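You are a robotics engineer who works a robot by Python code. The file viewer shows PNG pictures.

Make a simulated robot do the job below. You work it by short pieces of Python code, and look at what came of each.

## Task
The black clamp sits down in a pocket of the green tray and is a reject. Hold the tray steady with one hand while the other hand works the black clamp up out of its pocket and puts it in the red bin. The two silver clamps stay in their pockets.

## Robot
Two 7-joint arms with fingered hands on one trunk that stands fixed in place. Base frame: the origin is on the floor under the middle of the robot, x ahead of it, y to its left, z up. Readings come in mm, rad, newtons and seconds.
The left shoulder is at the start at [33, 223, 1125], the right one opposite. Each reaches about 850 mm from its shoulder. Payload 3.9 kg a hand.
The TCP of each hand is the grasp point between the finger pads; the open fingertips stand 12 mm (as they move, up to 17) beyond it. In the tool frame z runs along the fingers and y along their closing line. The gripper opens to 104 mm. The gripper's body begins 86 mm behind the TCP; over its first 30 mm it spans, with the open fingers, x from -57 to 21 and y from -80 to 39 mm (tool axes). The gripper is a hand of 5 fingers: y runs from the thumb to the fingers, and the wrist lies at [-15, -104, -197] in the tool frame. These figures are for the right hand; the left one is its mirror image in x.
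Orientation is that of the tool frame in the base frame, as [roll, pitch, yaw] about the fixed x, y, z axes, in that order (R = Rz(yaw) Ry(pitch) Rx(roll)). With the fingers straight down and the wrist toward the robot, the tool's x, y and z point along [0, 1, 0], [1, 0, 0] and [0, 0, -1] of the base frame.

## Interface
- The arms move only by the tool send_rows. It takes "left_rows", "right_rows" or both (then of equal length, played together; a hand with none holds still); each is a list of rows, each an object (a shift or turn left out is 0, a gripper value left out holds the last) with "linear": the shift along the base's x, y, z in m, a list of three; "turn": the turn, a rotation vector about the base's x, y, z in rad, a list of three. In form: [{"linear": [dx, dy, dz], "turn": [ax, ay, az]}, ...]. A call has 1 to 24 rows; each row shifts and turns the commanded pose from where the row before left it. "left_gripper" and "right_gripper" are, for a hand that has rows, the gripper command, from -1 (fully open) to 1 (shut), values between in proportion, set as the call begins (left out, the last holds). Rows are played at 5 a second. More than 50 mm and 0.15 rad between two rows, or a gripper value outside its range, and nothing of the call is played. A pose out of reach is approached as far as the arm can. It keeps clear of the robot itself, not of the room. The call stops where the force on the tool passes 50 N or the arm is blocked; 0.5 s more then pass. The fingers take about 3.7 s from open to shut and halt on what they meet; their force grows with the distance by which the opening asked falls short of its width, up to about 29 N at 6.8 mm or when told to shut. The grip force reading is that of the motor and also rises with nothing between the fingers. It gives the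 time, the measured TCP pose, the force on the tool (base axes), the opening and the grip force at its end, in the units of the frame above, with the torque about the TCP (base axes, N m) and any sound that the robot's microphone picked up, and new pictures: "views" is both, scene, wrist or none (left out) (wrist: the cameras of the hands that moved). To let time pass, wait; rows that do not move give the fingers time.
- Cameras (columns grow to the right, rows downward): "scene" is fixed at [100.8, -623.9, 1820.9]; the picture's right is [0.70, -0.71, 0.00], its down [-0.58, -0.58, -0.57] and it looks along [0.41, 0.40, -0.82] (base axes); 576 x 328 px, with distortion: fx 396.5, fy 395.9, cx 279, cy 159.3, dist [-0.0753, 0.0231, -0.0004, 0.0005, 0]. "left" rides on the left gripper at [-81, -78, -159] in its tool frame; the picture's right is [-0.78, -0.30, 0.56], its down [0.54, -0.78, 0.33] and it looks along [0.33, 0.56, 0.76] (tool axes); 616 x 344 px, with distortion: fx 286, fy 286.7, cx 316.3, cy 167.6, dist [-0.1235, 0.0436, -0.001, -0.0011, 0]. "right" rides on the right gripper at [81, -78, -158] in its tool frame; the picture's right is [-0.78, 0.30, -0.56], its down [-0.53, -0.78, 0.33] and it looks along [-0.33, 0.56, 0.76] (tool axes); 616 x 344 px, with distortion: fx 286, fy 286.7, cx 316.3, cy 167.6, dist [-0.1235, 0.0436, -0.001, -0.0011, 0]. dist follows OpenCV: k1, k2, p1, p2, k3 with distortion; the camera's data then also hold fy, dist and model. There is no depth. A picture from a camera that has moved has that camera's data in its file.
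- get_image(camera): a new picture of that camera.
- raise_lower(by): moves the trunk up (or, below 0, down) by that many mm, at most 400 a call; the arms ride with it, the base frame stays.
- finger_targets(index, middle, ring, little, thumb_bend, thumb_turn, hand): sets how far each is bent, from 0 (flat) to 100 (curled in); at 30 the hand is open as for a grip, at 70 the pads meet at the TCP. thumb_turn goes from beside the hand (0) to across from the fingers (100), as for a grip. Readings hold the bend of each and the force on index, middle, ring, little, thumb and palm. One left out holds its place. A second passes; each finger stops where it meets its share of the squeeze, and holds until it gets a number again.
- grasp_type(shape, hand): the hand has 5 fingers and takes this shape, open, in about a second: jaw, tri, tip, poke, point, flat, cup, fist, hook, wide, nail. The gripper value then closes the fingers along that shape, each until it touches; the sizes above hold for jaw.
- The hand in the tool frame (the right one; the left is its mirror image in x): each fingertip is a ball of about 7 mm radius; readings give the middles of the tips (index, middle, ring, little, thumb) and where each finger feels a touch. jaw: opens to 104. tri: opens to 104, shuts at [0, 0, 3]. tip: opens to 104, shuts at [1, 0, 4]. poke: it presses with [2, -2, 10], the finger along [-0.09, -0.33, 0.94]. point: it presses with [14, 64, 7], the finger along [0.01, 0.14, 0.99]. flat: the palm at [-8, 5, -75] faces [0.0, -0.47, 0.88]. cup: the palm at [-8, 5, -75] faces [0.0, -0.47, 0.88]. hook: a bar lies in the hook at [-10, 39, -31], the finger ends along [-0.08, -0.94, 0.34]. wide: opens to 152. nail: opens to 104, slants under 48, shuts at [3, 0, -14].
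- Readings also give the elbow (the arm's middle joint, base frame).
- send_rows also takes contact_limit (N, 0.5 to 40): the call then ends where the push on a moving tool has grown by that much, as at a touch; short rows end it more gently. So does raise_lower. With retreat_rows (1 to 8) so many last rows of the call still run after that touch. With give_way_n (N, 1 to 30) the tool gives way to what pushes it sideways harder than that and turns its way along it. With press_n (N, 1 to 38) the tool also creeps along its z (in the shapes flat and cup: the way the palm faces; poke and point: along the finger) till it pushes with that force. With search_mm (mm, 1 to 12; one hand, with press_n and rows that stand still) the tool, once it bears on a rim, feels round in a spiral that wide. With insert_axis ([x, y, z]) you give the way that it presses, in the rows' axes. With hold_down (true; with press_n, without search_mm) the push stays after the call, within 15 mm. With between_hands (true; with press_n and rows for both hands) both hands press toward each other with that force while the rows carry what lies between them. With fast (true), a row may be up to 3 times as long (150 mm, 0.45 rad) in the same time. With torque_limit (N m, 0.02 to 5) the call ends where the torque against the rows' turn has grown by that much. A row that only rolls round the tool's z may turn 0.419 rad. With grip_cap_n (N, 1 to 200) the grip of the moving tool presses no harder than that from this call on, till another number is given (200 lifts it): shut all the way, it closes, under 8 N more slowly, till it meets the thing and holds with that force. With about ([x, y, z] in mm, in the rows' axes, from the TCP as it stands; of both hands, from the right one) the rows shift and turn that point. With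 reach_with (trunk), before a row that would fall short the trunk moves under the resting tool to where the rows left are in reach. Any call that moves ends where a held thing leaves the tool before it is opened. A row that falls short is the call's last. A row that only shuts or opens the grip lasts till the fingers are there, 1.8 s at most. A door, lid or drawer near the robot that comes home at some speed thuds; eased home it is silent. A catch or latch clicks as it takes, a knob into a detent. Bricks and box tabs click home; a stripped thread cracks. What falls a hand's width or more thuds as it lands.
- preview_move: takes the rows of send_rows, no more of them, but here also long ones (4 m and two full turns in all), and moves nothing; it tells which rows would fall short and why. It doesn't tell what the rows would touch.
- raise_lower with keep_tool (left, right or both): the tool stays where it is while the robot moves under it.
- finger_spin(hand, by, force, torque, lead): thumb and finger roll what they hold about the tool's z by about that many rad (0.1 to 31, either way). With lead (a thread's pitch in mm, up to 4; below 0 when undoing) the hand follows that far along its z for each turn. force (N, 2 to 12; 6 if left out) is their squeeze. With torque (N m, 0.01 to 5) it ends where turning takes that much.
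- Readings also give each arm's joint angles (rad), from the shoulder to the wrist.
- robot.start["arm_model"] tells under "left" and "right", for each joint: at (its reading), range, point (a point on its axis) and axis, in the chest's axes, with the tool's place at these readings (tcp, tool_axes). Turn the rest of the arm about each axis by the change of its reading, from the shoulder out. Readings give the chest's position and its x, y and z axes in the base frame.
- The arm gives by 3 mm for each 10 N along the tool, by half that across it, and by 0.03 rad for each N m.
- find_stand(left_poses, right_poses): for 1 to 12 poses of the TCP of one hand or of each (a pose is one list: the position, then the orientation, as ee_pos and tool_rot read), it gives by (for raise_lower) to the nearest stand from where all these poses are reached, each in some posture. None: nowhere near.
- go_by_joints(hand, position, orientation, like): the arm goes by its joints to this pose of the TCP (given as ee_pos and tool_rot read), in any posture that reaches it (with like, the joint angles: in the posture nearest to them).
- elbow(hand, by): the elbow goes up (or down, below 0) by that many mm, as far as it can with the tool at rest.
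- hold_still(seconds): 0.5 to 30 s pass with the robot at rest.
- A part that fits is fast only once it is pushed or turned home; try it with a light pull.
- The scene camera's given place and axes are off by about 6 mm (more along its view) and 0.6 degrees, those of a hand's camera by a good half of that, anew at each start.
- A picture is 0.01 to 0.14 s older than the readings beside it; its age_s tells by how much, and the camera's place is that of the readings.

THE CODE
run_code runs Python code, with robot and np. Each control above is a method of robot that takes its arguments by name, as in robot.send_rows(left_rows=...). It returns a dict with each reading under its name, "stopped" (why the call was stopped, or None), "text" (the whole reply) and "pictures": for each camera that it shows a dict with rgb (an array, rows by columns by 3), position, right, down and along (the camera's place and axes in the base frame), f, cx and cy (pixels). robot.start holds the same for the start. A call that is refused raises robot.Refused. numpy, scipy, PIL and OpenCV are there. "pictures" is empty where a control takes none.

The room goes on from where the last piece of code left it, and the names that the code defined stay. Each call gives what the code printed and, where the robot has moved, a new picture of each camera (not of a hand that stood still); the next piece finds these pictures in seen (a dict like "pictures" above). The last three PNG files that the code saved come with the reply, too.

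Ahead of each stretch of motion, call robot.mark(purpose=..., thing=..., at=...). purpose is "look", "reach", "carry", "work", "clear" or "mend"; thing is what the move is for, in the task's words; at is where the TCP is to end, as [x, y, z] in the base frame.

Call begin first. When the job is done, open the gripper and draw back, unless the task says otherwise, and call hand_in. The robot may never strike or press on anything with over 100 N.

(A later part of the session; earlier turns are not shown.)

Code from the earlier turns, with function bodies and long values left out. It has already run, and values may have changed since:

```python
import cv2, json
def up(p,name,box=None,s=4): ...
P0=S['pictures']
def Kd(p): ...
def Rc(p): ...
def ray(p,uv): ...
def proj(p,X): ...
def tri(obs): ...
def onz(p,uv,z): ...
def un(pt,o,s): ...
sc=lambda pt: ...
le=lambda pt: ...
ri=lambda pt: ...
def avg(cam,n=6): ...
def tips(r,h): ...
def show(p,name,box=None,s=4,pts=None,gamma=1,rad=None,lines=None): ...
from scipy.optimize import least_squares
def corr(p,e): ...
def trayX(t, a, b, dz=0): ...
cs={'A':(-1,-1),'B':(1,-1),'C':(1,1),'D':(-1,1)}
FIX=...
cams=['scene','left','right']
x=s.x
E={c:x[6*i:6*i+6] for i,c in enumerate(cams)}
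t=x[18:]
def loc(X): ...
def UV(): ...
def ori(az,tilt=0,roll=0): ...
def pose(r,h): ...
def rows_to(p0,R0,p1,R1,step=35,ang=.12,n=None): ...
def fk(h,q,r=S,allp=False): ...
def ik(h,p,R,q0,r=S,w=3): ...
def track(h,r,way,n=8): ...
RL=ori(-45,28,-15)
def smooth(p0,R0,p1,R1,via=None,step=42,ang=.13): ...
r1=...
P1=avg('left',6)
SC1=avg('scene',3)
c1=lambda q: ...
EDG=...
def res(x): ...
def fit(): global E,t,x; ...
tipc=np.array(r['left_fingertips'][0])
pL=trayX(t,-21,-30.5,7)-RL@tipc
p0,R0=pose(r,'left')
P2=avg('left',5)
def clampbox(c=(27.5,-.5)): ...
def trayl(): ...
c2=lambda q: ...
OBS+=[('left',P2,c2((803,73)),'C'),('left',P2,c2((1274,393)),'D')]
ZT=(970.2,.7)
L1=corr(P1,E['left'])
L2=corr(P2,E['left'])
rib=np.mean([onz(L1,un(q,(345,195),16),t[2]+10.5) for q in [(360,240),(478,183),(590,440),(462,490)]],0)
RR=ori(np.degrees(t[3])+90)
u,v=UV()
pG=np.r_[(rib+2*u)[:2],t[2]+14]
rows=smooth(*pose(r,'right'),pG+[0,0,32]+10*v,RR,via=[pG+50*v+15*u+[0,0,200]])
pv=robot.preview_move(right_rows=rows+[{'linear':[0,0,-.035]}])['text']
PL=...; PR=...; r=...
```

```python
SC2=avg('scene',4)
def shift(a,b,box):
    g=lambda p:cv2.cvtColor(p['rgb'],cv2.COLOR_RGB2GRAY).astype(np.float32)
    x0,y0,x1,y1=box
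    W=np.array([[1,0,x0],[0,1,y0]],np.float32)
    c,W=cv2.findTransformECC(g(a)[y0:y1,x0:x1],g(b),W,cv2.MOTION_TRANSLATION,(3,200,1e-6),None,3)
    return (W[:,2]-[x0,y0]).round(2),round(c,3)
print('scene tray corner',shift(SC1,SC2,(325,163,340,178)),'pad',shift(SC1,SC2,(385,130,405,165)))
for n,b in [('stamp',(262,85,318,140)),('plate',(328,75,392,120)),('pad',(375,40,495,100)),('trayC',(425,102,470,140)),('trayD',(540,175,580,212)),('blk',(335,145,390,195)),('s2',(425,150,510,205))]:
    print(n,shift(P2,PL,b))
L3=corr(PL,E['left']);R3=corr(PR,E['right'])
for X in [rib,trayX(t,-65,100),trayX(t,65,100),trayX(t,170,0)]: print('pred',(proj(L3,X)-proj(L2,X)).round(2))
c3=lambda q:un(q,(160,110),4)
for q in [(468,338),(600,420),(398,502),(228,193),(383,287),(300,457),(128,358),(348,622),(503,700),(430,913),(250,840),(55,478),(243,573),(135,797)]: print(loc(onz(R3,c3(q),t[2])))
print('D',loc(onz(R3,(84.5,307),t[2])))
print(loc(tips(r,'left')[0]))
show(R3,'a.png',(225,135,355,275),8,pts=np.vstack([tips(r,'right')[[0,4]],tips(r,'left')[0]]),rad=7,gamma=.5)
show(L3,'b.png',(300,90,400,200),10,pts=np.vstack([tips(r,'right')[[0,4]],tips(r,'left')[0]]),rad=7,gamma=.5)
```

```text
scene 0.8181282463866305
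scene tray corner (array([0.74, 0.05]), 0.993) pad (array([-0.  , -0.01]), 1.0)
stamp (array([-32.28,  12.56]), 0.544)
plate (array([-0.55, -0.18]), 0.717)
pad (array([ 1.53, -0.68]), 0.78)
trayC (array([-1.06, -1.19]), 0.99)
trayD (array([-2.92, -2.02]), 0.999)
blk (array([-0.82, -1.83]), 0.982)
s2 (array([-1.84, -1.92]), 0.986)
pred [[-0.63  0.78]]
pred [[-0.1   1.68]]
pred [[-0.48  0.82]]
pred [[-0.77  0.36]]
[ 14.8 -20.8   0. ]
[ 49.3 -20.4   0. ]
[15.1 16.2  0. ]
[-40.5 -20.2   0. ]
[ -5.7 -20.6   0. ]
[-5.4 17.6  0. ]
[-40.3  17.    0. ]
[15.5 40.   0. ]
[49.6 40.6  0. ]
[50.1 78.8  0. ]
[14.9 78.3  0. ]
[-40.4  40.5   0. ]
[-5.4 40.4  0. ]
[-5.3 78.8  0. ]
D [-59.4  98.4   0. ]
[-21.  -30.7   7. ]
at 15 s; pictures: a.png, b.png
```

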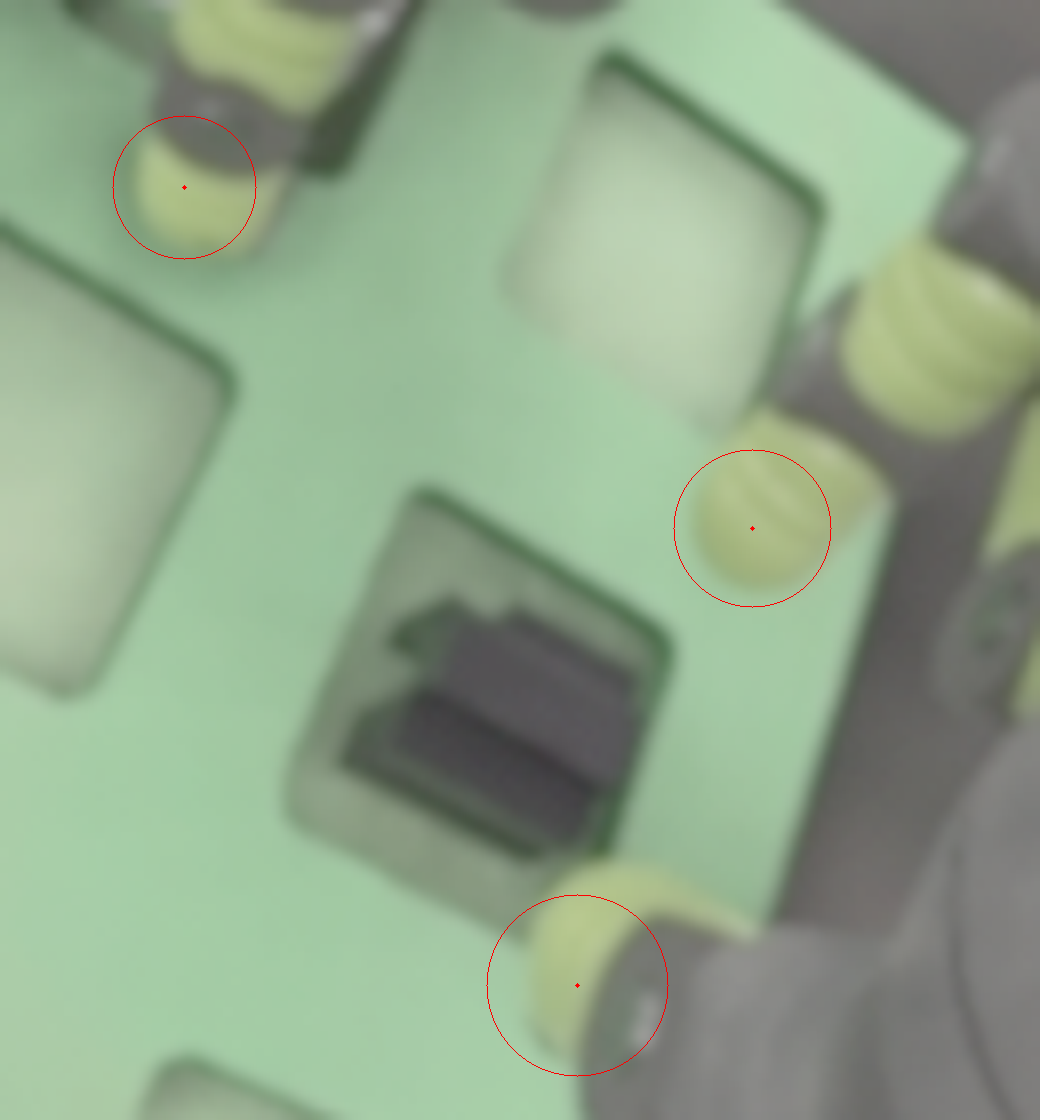

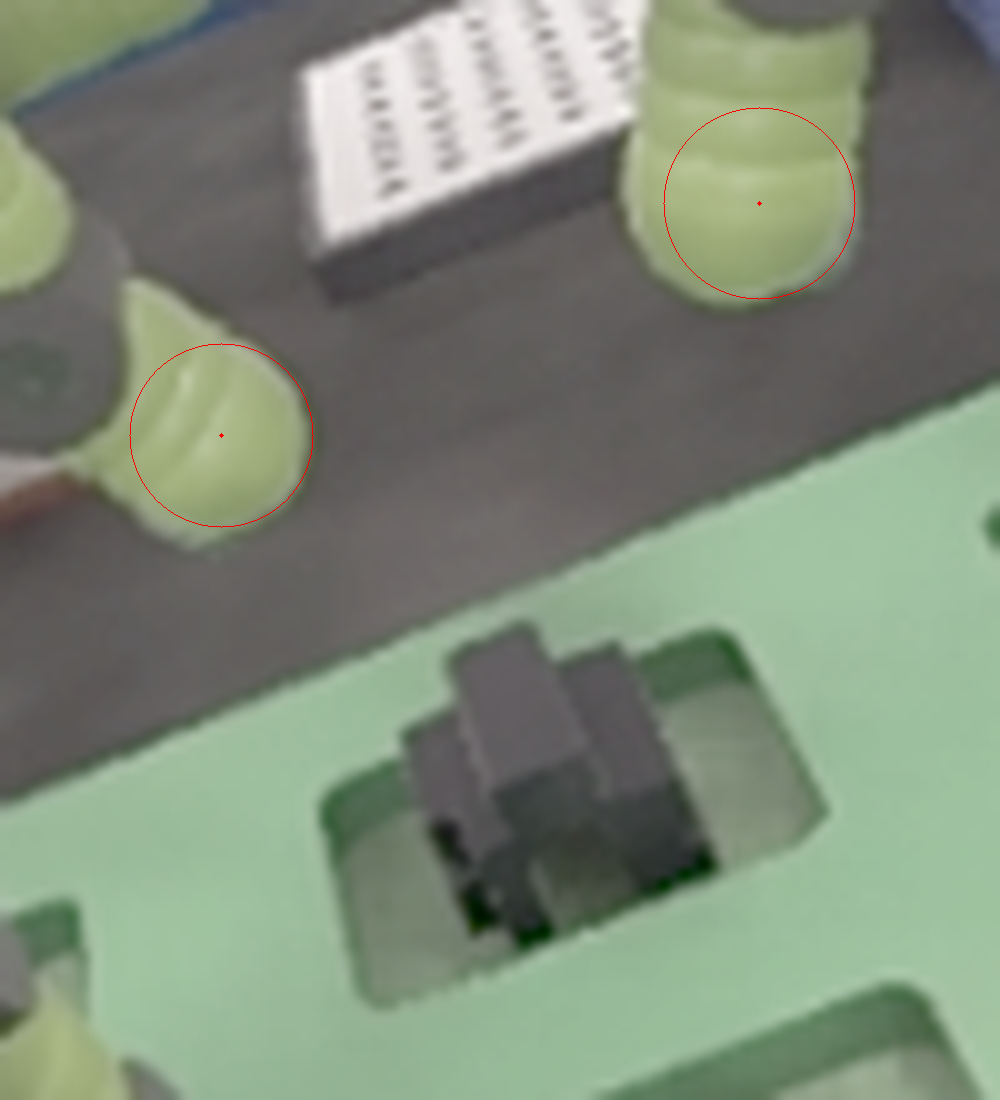

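```python
pG=trayX(t,33.3,-.3,11.5)
robot.mark(purpose='reach',thing='black clamp',at=pG.round().tolist())
p0,R0=pose(r,'right')
r=robot.send_rows(right_rows=smooth(p0,R0,pG+[0,0,3],R0,via=[pG+[0,0,24],pG+[0,0,15]],step=10),views='none')
def st(r):
    print('t',r['time'],'stop',r['stopped'])
    for h in ['left','right']:
        print(h,'tcp',loc(np.array(r[h+'_ee_pos'])),r[h+'_tool_rot'],'F',r[h+'_ft_force'],r.get(h+'_mean force'),'open',r[h+'_opening'],r[h+'_grip_force'],'bend',r[h+'_bend'],'ff',r[h+'_finger forces'],'tips',loc(tips(r,h)[0]),loc(tips(r,h)[4]),r.get(h+'_touch'),r.get(h+'_still pressing with'))
    for l in r['text'].split('\n'):
        if 'sound' in l or 'heard' in l: print(l)
def look(g=.6):
    global PR,PL,L3,R3
    PR=avg('right',5);PL=avg('left',4);L3=corr(PL,E['left']);R3=corr(PR,E['right'])
    show(R3,'a.png',(235,135,385,285),7,gamma=g)
    show(L3,'b.png',(290,100,430,240),8,gamma=g)
st(r);look()
```

```text
t 16.3 stop None
left tcp [-26.  -33.3   8.3] [2.641, 0.265, 0.78] F [-2.7, 1.3, 13.9] None open 0.0 0.0 bend [68.0, 93.0, 95.0, 96.0, 100.0, 100.0] ff [13.8, 0.0, 0.1, 0.1, 0.0, 0.1] tips [-21.2 -30.1   7. ] [-47.8 -38.7  43.6] [[2.0, 5.2, 8.8], None, None, None, None] 14
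right tcp [33.7  0.5 15.3] [3.141, 0.005, 2.432] F [0.7, -0.4, 0.2] None open 26.7 0.1 bend [59.0, 93.0, 95.0, 96.0, 60.0, 100.0] ff [0.0, 0.0, 0.0, 0.1, 0.1, 0.0] tips [ 34.6 -20.6  11.4] [33.  22.8 11.7] None None
right 0.8150813575958925
left 9.235480846672708
at 16 s; pictures: scene, right, a.png, b.png
```

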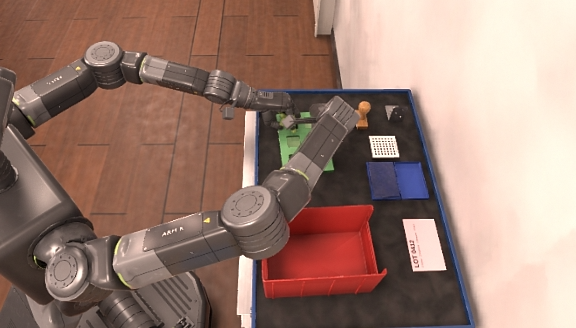

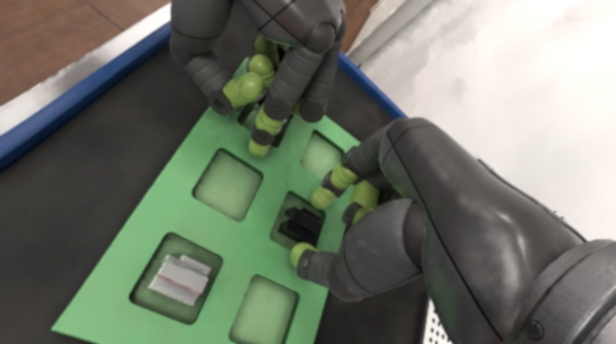

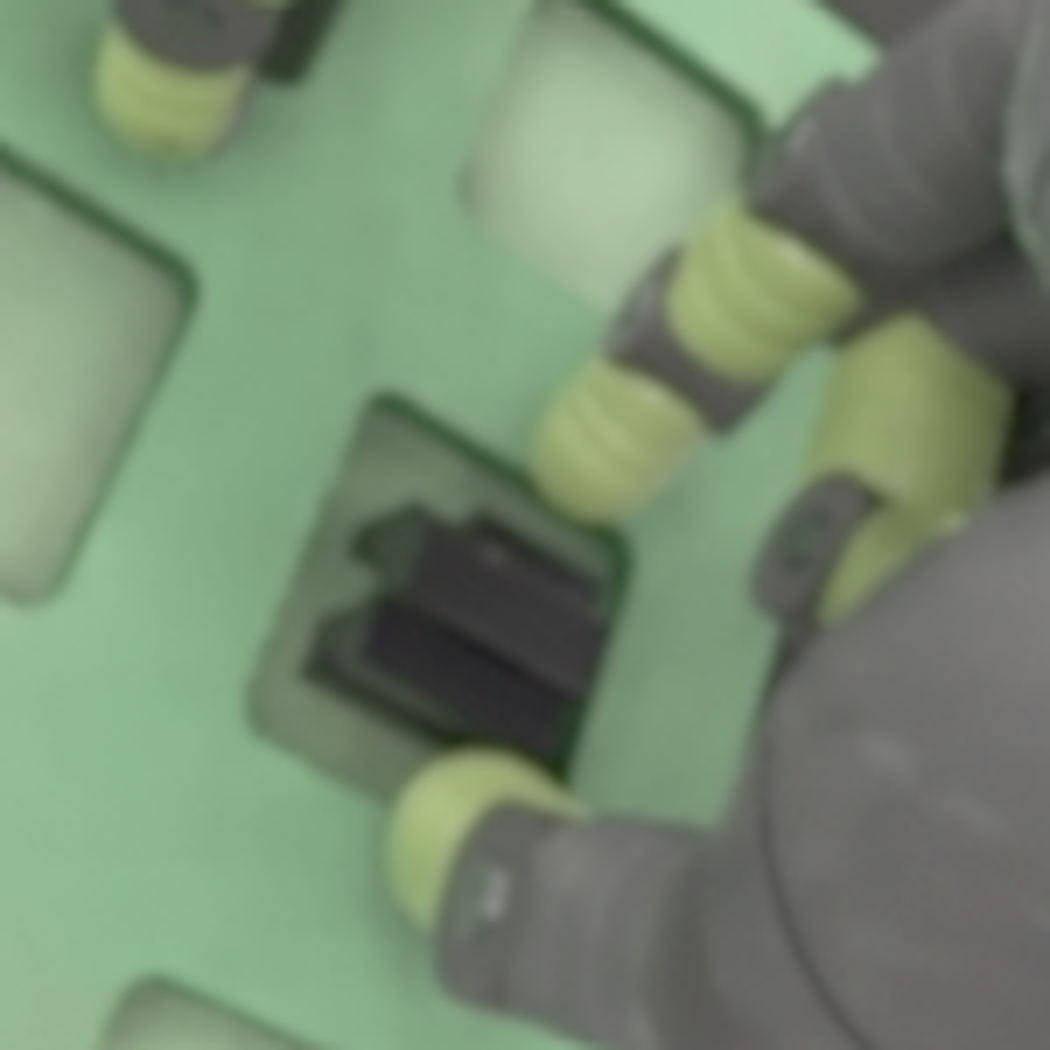

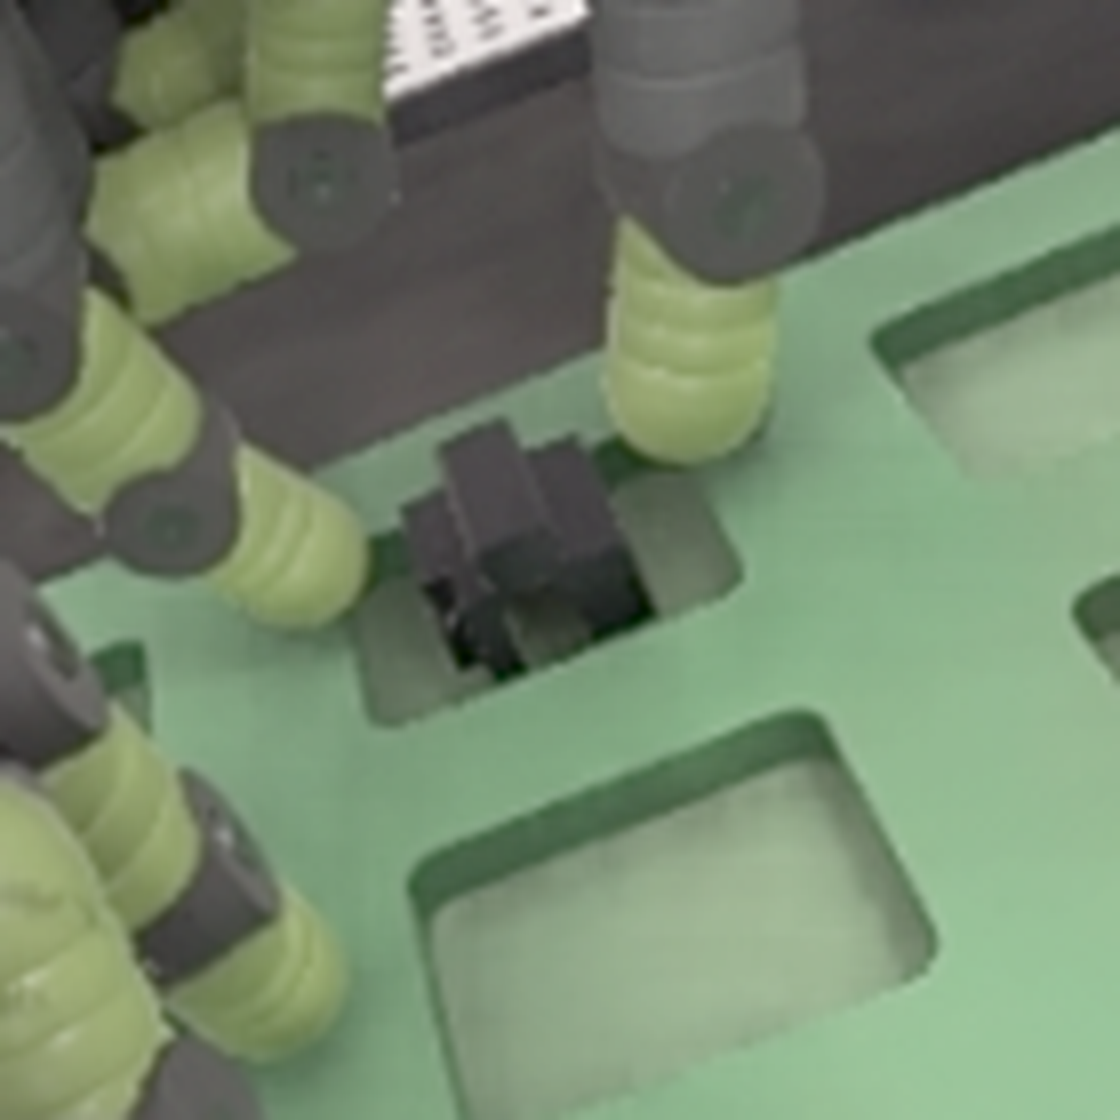

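```python
r=robot.send_rows(right_rows=[{'linear':((-1*u-.4*v+[0,0,-1.5])/1000).tolist()},{},{}],press_n=3);st(r)
r=robot.send_rows(right_rows=[{}]*5,right_gripper=1,press_n=3);st(r);rg=r
look()
```

```text
t 17.0 stop None
left tcp [-26.2 -33.3   8.2] [2.641, 0.265, 0.78] F [-2.7, 1.5, 13.2] [-1.77, 1.2, 13.3] open 0.0 0.0 bend [68.0, 93.0, 95.0, 96.0, 100.0, 100.0] ff [13.6, 0.1, 0.0, 0.0, 0.0, 0.1] tips [-19.8 -30.5   7.4] [-48.1 -38.8  43.5] [[2.6, 5.5, 9.0], None, None, None, None] 14
right tcp [35.5 -0.7 14.1] [3.136, 0.008, 2.43] F [-1.0, -0.9, 4.0] [0.3, -0.45, 3.21] open 27.6 0.1 bend [59.0, 93.0, 95.0, 96.0, 59.0, 100.0] ff [2.4, 0.0, 0.1, 0.0, 1.6, 0.0] tips [ 35.9 -21.1   9.7] [34.8 21.5 10.4] [[3.5, 22.3, 11.7], None, None, None, [2.3, -25.4, 12.5]] None
t 19.0 stop None
left tcp [-26.  -33.3   8.3] [2.641, 0.265, 0.78] F [-2.5, 1.0, 13.1] [-2.05, 1.02, 14.07] open 0.0 0.1 bend [68.0, 93.0, 95.0, 96.0, 100.0, 100.0] ff [13.9, 0.0, 0.1, 0.0, 0.0, 0.0] tips [-21.9 -31.    7.3] [-47.8 -38.7  43.6] [[1.6, 5.1, 8.3], None, None, None, None] 14
right tcp [34.1 -1.  15. ] [3.138, 0.008, 2.43] F [1.8, 0.4, 4.0] [0.57, 0.35, 3.73] open 8.2 5.1 bend [63.0, 95.0, 97.0, 98.0, 66.0, 100.0] ff [5.8, 0.0, 0.0, 0.0, 5.6, 0.0] tips [ 32.5 -14.7  10.1] [34.1 14.4 12.4] [[0.3, 9.9, 7.2], None, None, None, [-0.1, -11.4, 7.9]] None
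right 12.159134954193094
left 5.262784090909091
at 19 s; pictures: scene, right, a.png, b.png
```

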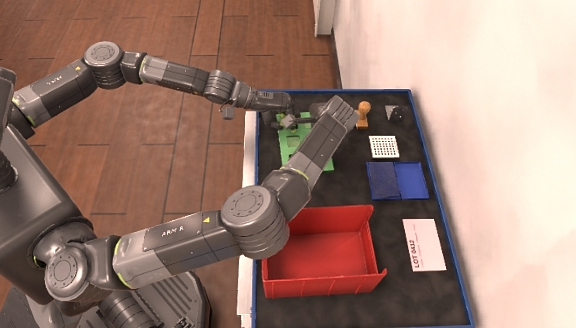

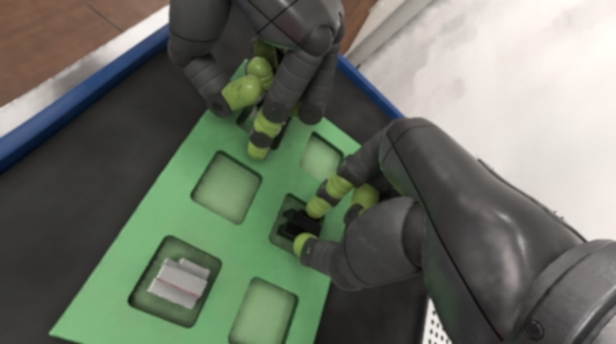

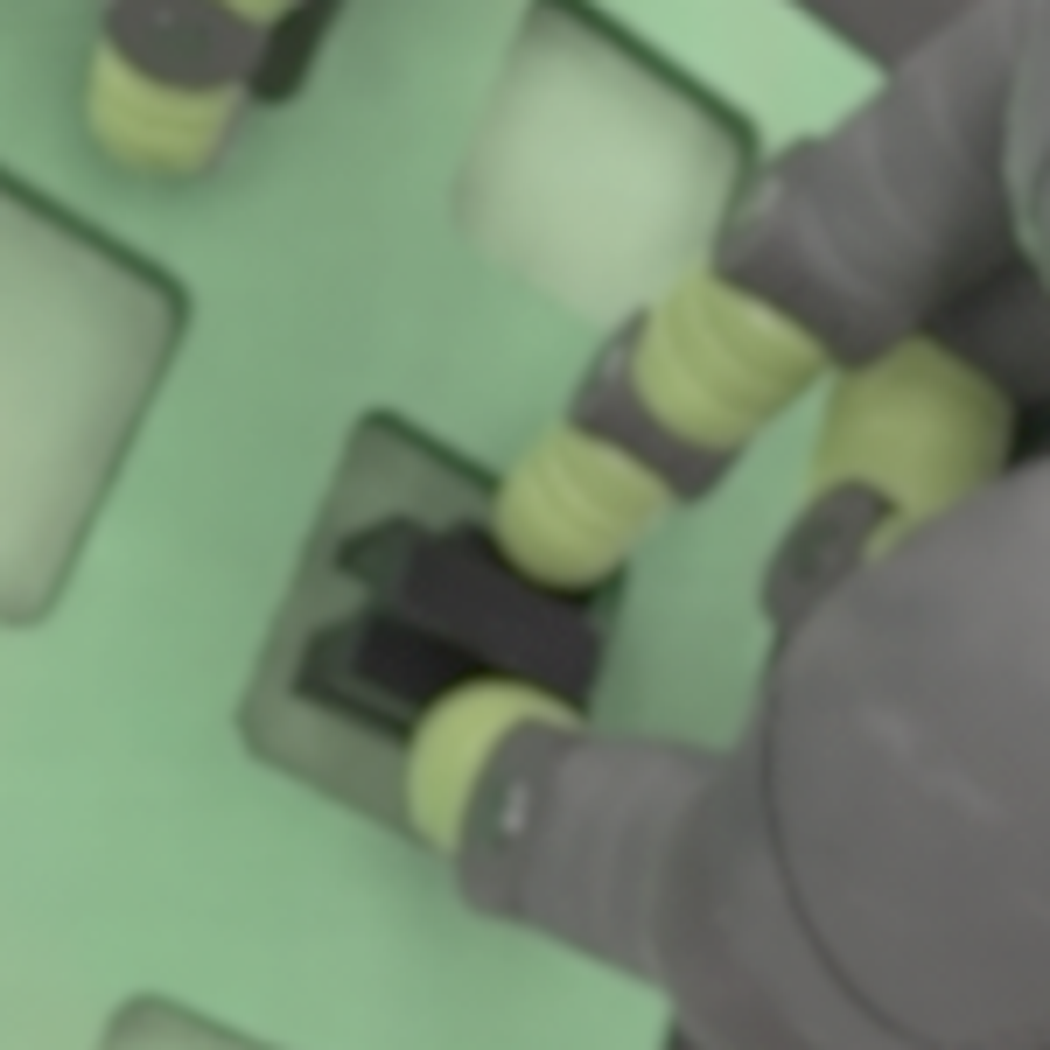

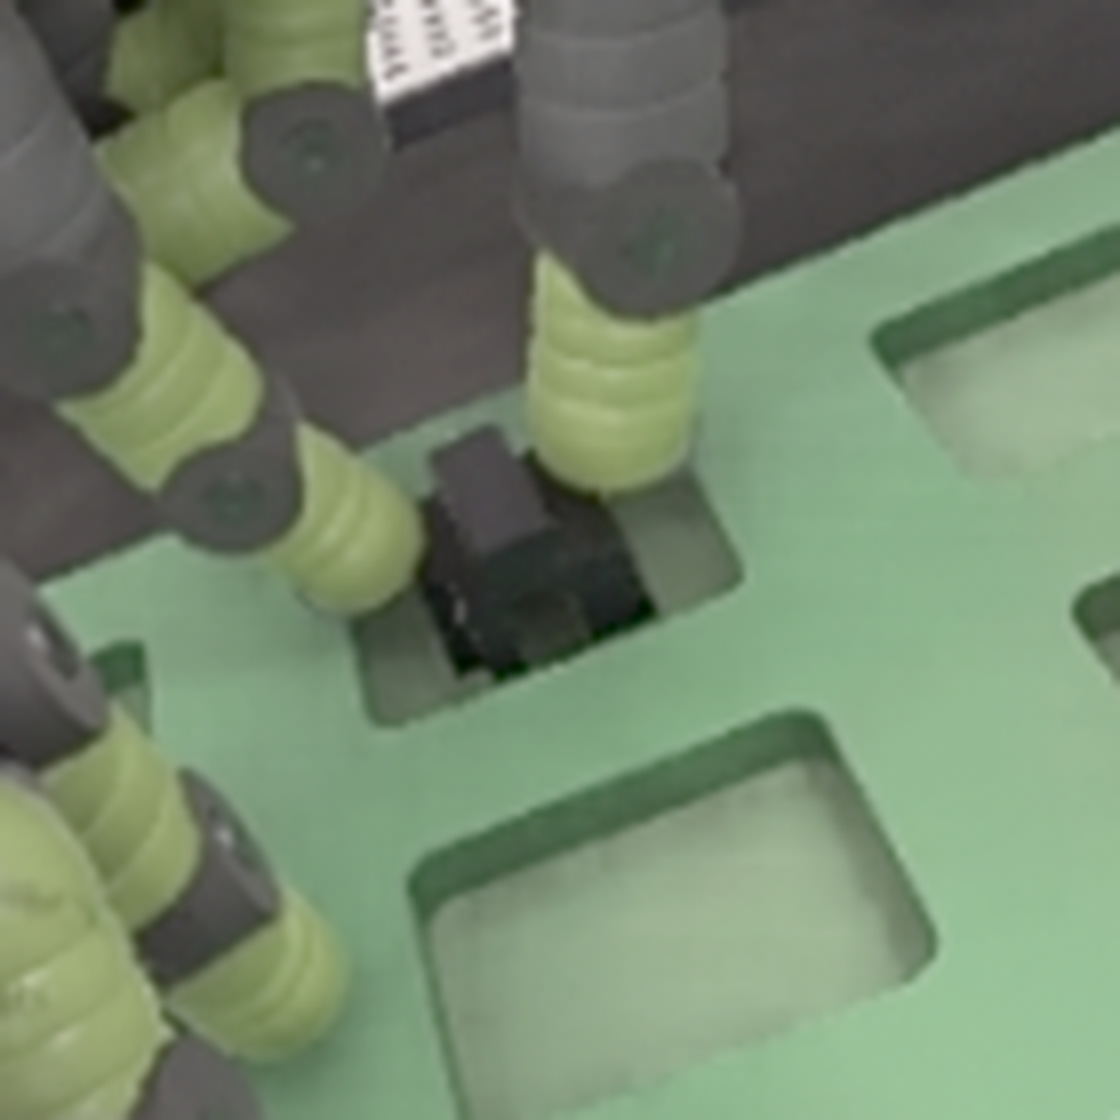

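```python
robot.mark(purpose='mend',thing='black clamp',at=trayX(t,33,0,5).round().tolist())
r=robot.send_rows(right_rows=[{'linear':[0,0,.001]},{'linear':[0,0,.003]},{'linear':[0,0,.004]}],right_gripper=1-2*34/104)
r=robot.grasp_type(shape='nail',hand='right');st(r)
r=robot.send_rows(right_rows=[{}]*6,right_gripper=1-2*32/104);st(r);print(r['right_fingertips'])
look()
```

```text
t 21.0 stop None
left tcp [-25.7 -33.3   8.3] [2.641, 0.265, 0.78] F [-2.7, 0.6, 14.1] None open 0.0 0.0 bend [68.0, 93.0, 95.0, 96.0, 100.0, 100.0] ff [13.9, 0.0, 0.1, 0.0, 0.0, 0.0] tips [-21.7 -31.1   7.3] [-47.6 -38.8  43.6] [[1.8, 4.9, 9.0], None, None, None, None] 14
right tcp [33.4 -0.6 21.1] [3.141, 0.002, 2.432] F [-0.2, 1.2, 0.5] None open 94.9 0.1 bend [32.0, 93.0, 95.0, 96.0, 34.0, 98.0] ff [0.0, 0.0, 0.1, 0.0, 0.1, 0.0] tips [ 32.9 -55.5  18.1] [33.2 58.8 19.2] None None
t 23.8 stop None
left tcp [-25.9 -33.3   8.3] [2.641, 0.265, 0.78] F [-1.6, 1.8, 14.1] [-2.34, 1.28, 14.03] open 0.0 0.0 bend [68.0, 93.0, 95.0, 96.0, 100.0, 100.0] ff [14.0, 0.1, 0.0, 0.0, 0.1, 0.0] tips [-21.8 -31.1   7.3] [-47.7 -38.8  43.6] [[1.9, 4.7, 8.7], None, None, None, None] 14
right tcp [33.4 -0.6 21. ] [3.141, 0.002, 2.432] F [-0.1, -0.2, 0.1] [0.06, 0.05, 0.2] open 31.3 0.0 bend [69.0, 93.0, 95.0, 96.0, 50.0, 100.0] ff [0.0, 0.0, 0.1, 0.0, 0.0, 0.1] tips [ 31.7 -23.6  34.8] [30.7 23.3 35.1] None None
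[[1.7, 23.0, -13.8], [-9.1, -4.1, -46.6], [-24.6, -6.8, -55.2], [-36.6, -8.7, -62.5], [2.6, -23.9, -14.1]]
right 5.990262886338468
left 0.8529758758683177
at 24 s; pictures: scene, right, a.png, b.png
```

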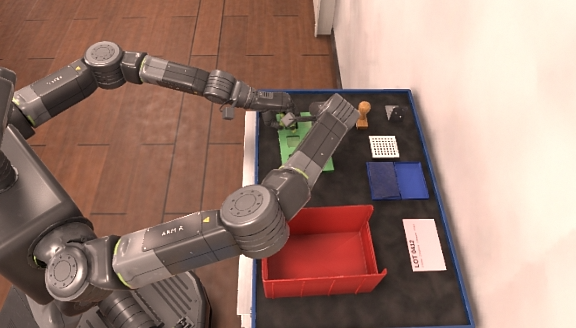

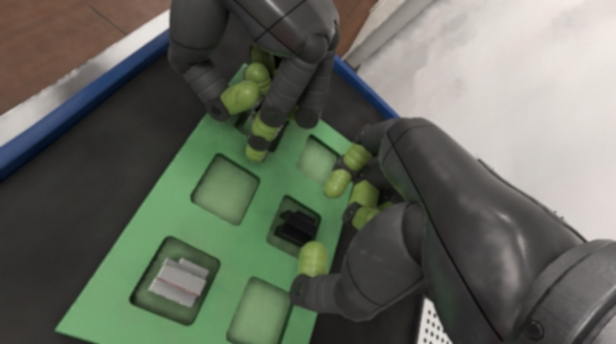

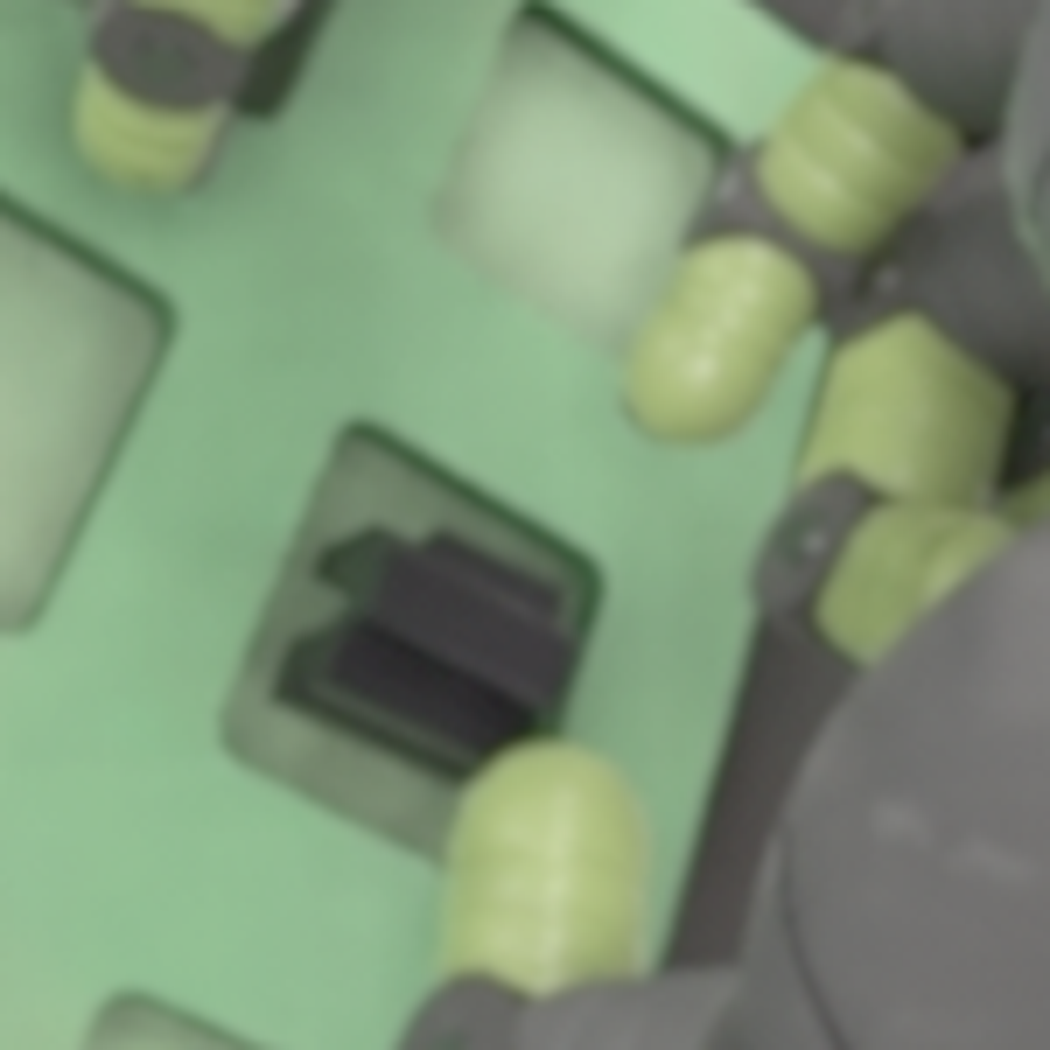

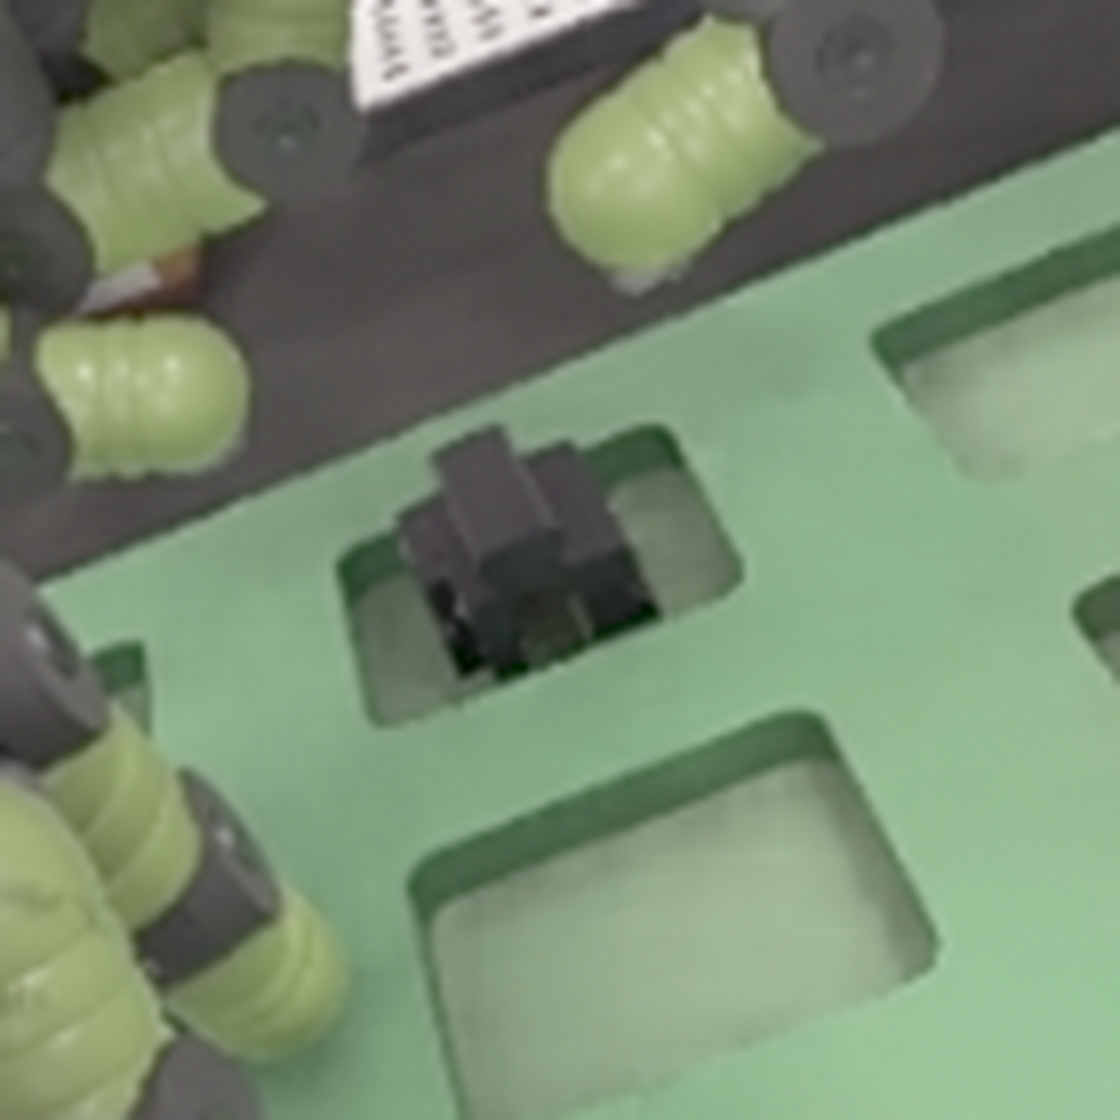

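```python
robot.mark(purpose='reach',thing='black clamp',at=trayX(t,33,0,-3).round().tolist())
r=robot.send_rows(right_rows=[{'linear':[0,0,-d/1000]} for d in (6,7,5,3)])
r=robot.send_rows(right_rows=[{}]*4,press_n=3);st(r);print(r['right_fingertips'])
look()
```

```text
t 26.0 stop None
left tcp [-25.8 -33.4   8.3] [2.641, 0.265, 0.78] F [-2.0, 0.3, 14.7] [-1.94, 0.74, 14.08] open 0.0 0.0 bend [68.0, 93.0, 95.0, 96.0, 100.0, 100.0] ff [13.5, 0.0, 0.0, 0.1, 0.1, 0.0] tips [-21.8 -31.1   7.3] [-47.7 -38.9  43.6] [[2.0, 4.9, 8.9], None, None, None, None] 14
right tcp [34.2  0.4 -6.3] [3.141, 0.002, 2.432] F [0.4, 0.1, 1.2] [-0.12, 0.32, 0.18] open 31.4 0.1 bend [69.0, 93.0, 95.0, 96.0, 50.0, 100.0] ff [1.6, 0.1, 0.1, 0.1, 0.0, 0.0] tips [ 32.2 -22.9   8.1] [31.6 24.3  7.8] [[5.9, 19.7, -5.8], None, None, None, None] None
[[2.0, 23.3, -14.4], [-9.1, -4.1, -46.6], [-24.6, -6.8, -55.2], [-36.6, -8.7, -62.5], [2.6, -23.9, -14.1]]
right 8.31781687304943
left 3.1375512810832578
at 26 s; pictures: scene, right, a.png, b.png
```

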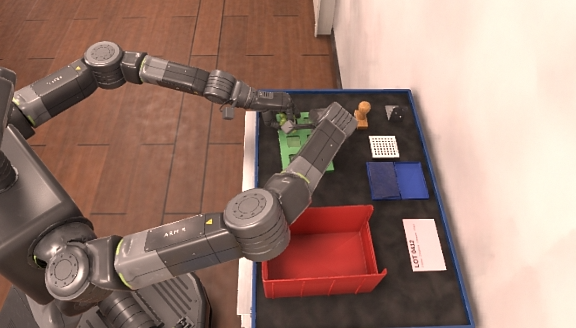

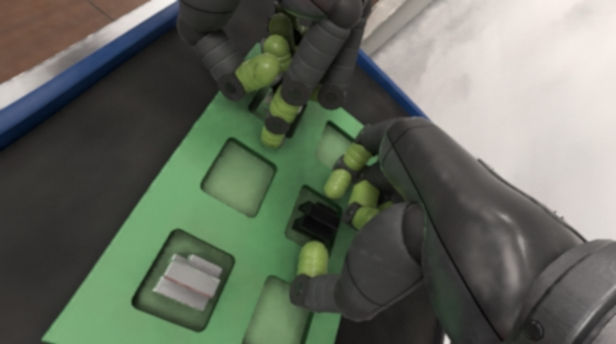

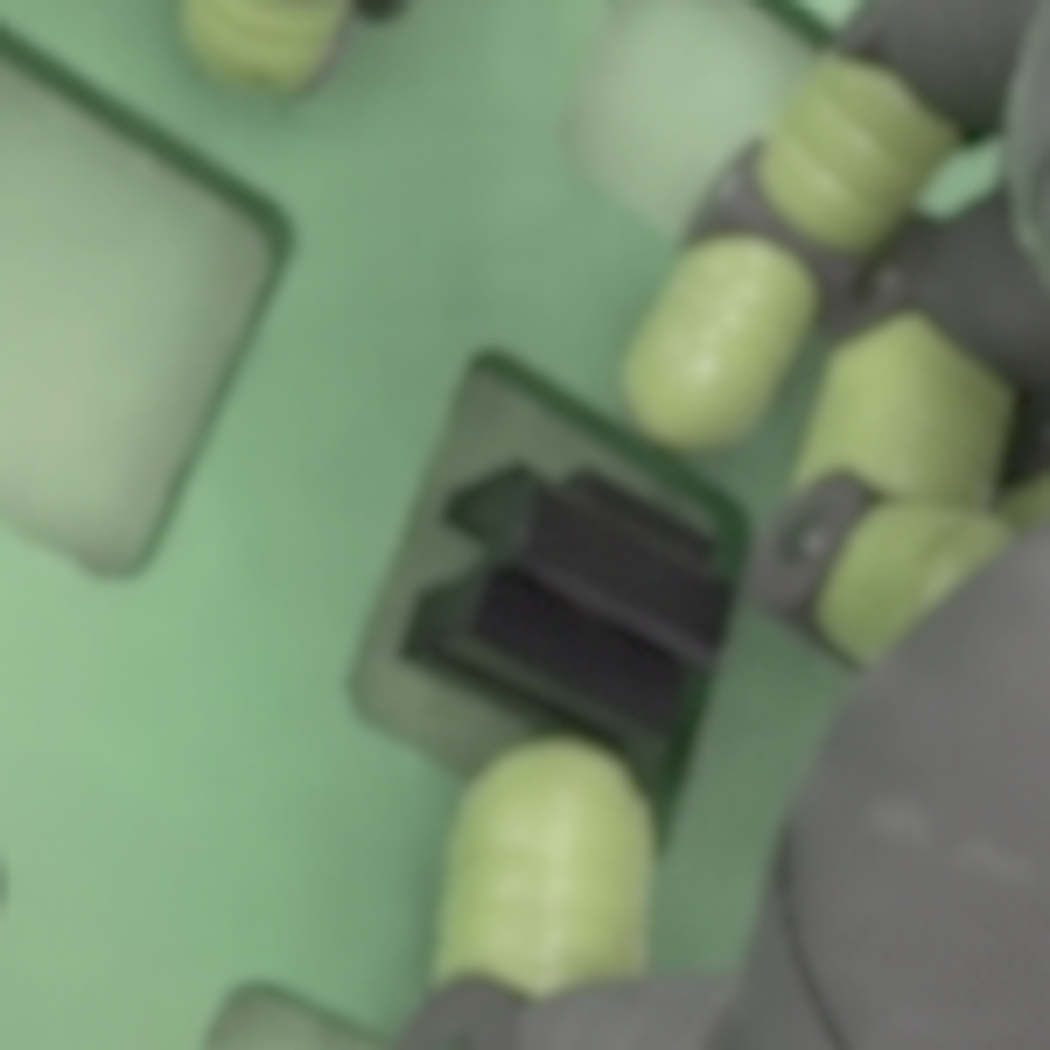

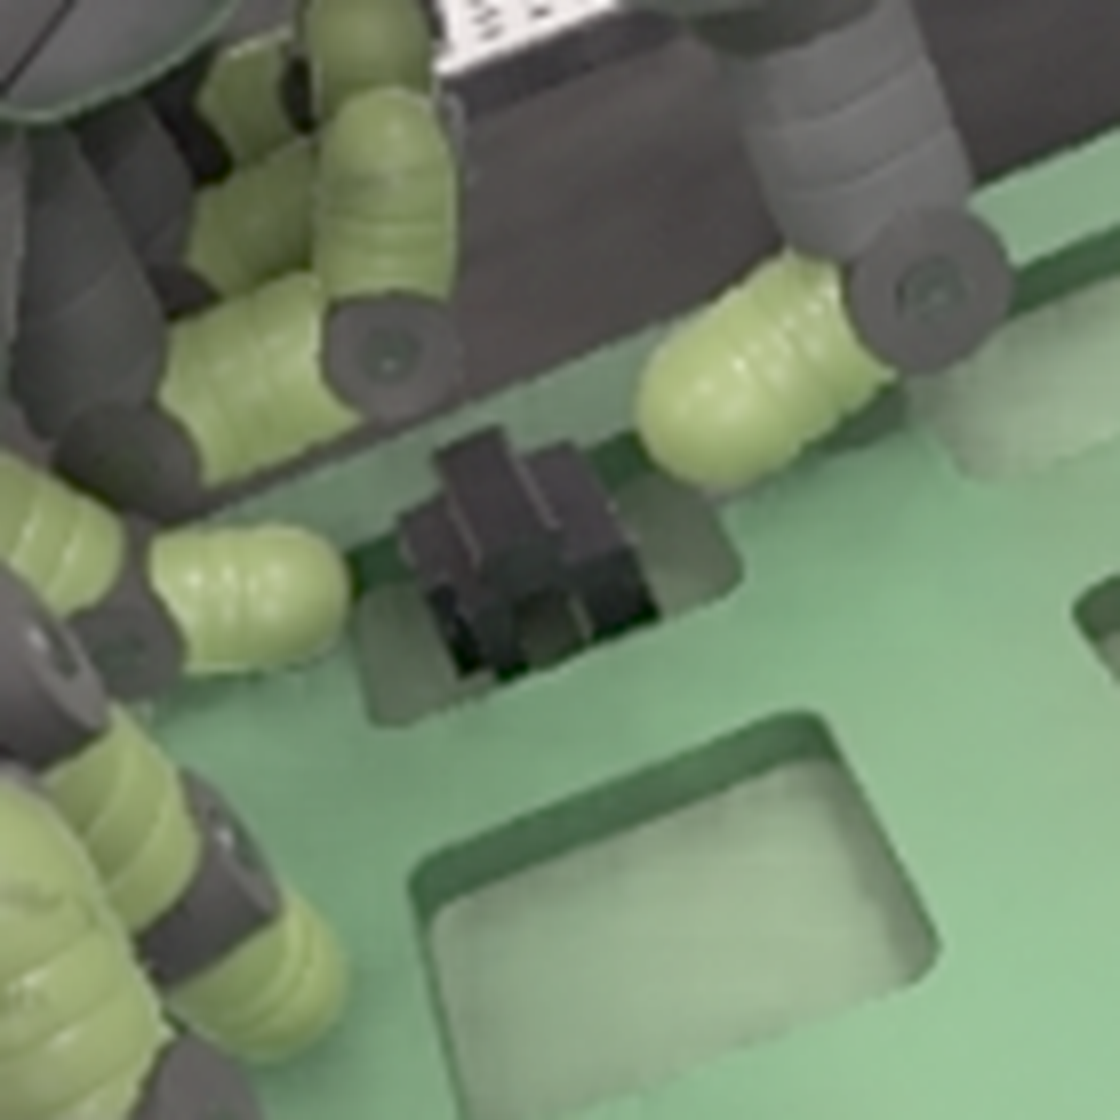

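```python
r=robot.send_rows(right_rows=[{}]*3,press_n=3.5);st(r)
r=robot.send_rows(right_rows=[{}]*6,right_gripper=1,press_n=3.5,grip_cap_n=5);st(r);rg=r;print(r['right_fingertips'])
look()
```

```text
t 26.8 stop None
left tcp [-25.9 -33.3   8.3] [2.641, 0.265, 0.78] F [-1.3, 0.3, 13.9] [-1.85, 0.5, 13.86] open 0.0 0.0 bend [68.0, 93.0, 95.0, 96.0, 100.0, 100.0] ff [14.1, 0.1, 0.0, 0.0, 0.1, 0.0] tips [-21.8 -31.1   7.3] [-47.7 -38.8  43.6] [[1.7, 5.5, 8.9], None, None, None, None] 14
right tcp [33.   0.1 -4.9] [3.139, 0.005, 2.432] F [-0.1, 0.7, 2.6] [0.36, 0.69, 2.43] open 32.3 0.0 bend [70.0, 93.0, 95.0, 96.0, 50.0, 100.0] ff [2.7, 0.0, 0.0, 0.0, 0.2, 0.1] tips [ 31.  -23.2   9.5] [30.7 24.4  9.9] [[5.8, 18.9, -6.8], None, None, None, None] None
t 29.1 stop None
left tcp [-25.9 -33.3   8.3] [2.641, 0.265, 0.78] F [-1.6, 0.6, 14.6] [-1.95, 1.05, 14.02] open 0.0 0.0 bend [68.0, 93.0, 95.0, 96.0, 100.0, 100.0] ff [13.9, 0.0, 0.0, 0.0, 0.0, 0.0] tips [-21.8 -31.1   7.3] [-47.7 -38.8  43.6] [[2.2, 5.1, 9.6], None, None, None, None] 14
right tcp [33.2  1.1 -5.9] [3.141, 0.005, 2.432] F [1.1, -0.8, 2.9] [0.38, -0.06, 3.18] open 16.4 5.1 bend [73.0, 100.0, 100.0, 100.0, 50.0, 100.0] ff [6.2, 0.0, 0.0, 0.1, 6.1, 0.1] tips [ 29.8 -13.4   8.2] [30.5 17.2  9.2] [[1.1, 11.4, -11.5], None, None, None, [1.8, -11.0, -12.4]] None
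[[3.3, 14.5, -14.1], [-8.7, -2.5, -57.5], [-24.6, -6.1, -62.9], [-36.2, -5.8, -68.3], [2.6, -16.1, -15.1]]
right 1.2319021821202054
left 2.5502822032618546
at 29 s; pictures: scene, right, a.png, b.png
```

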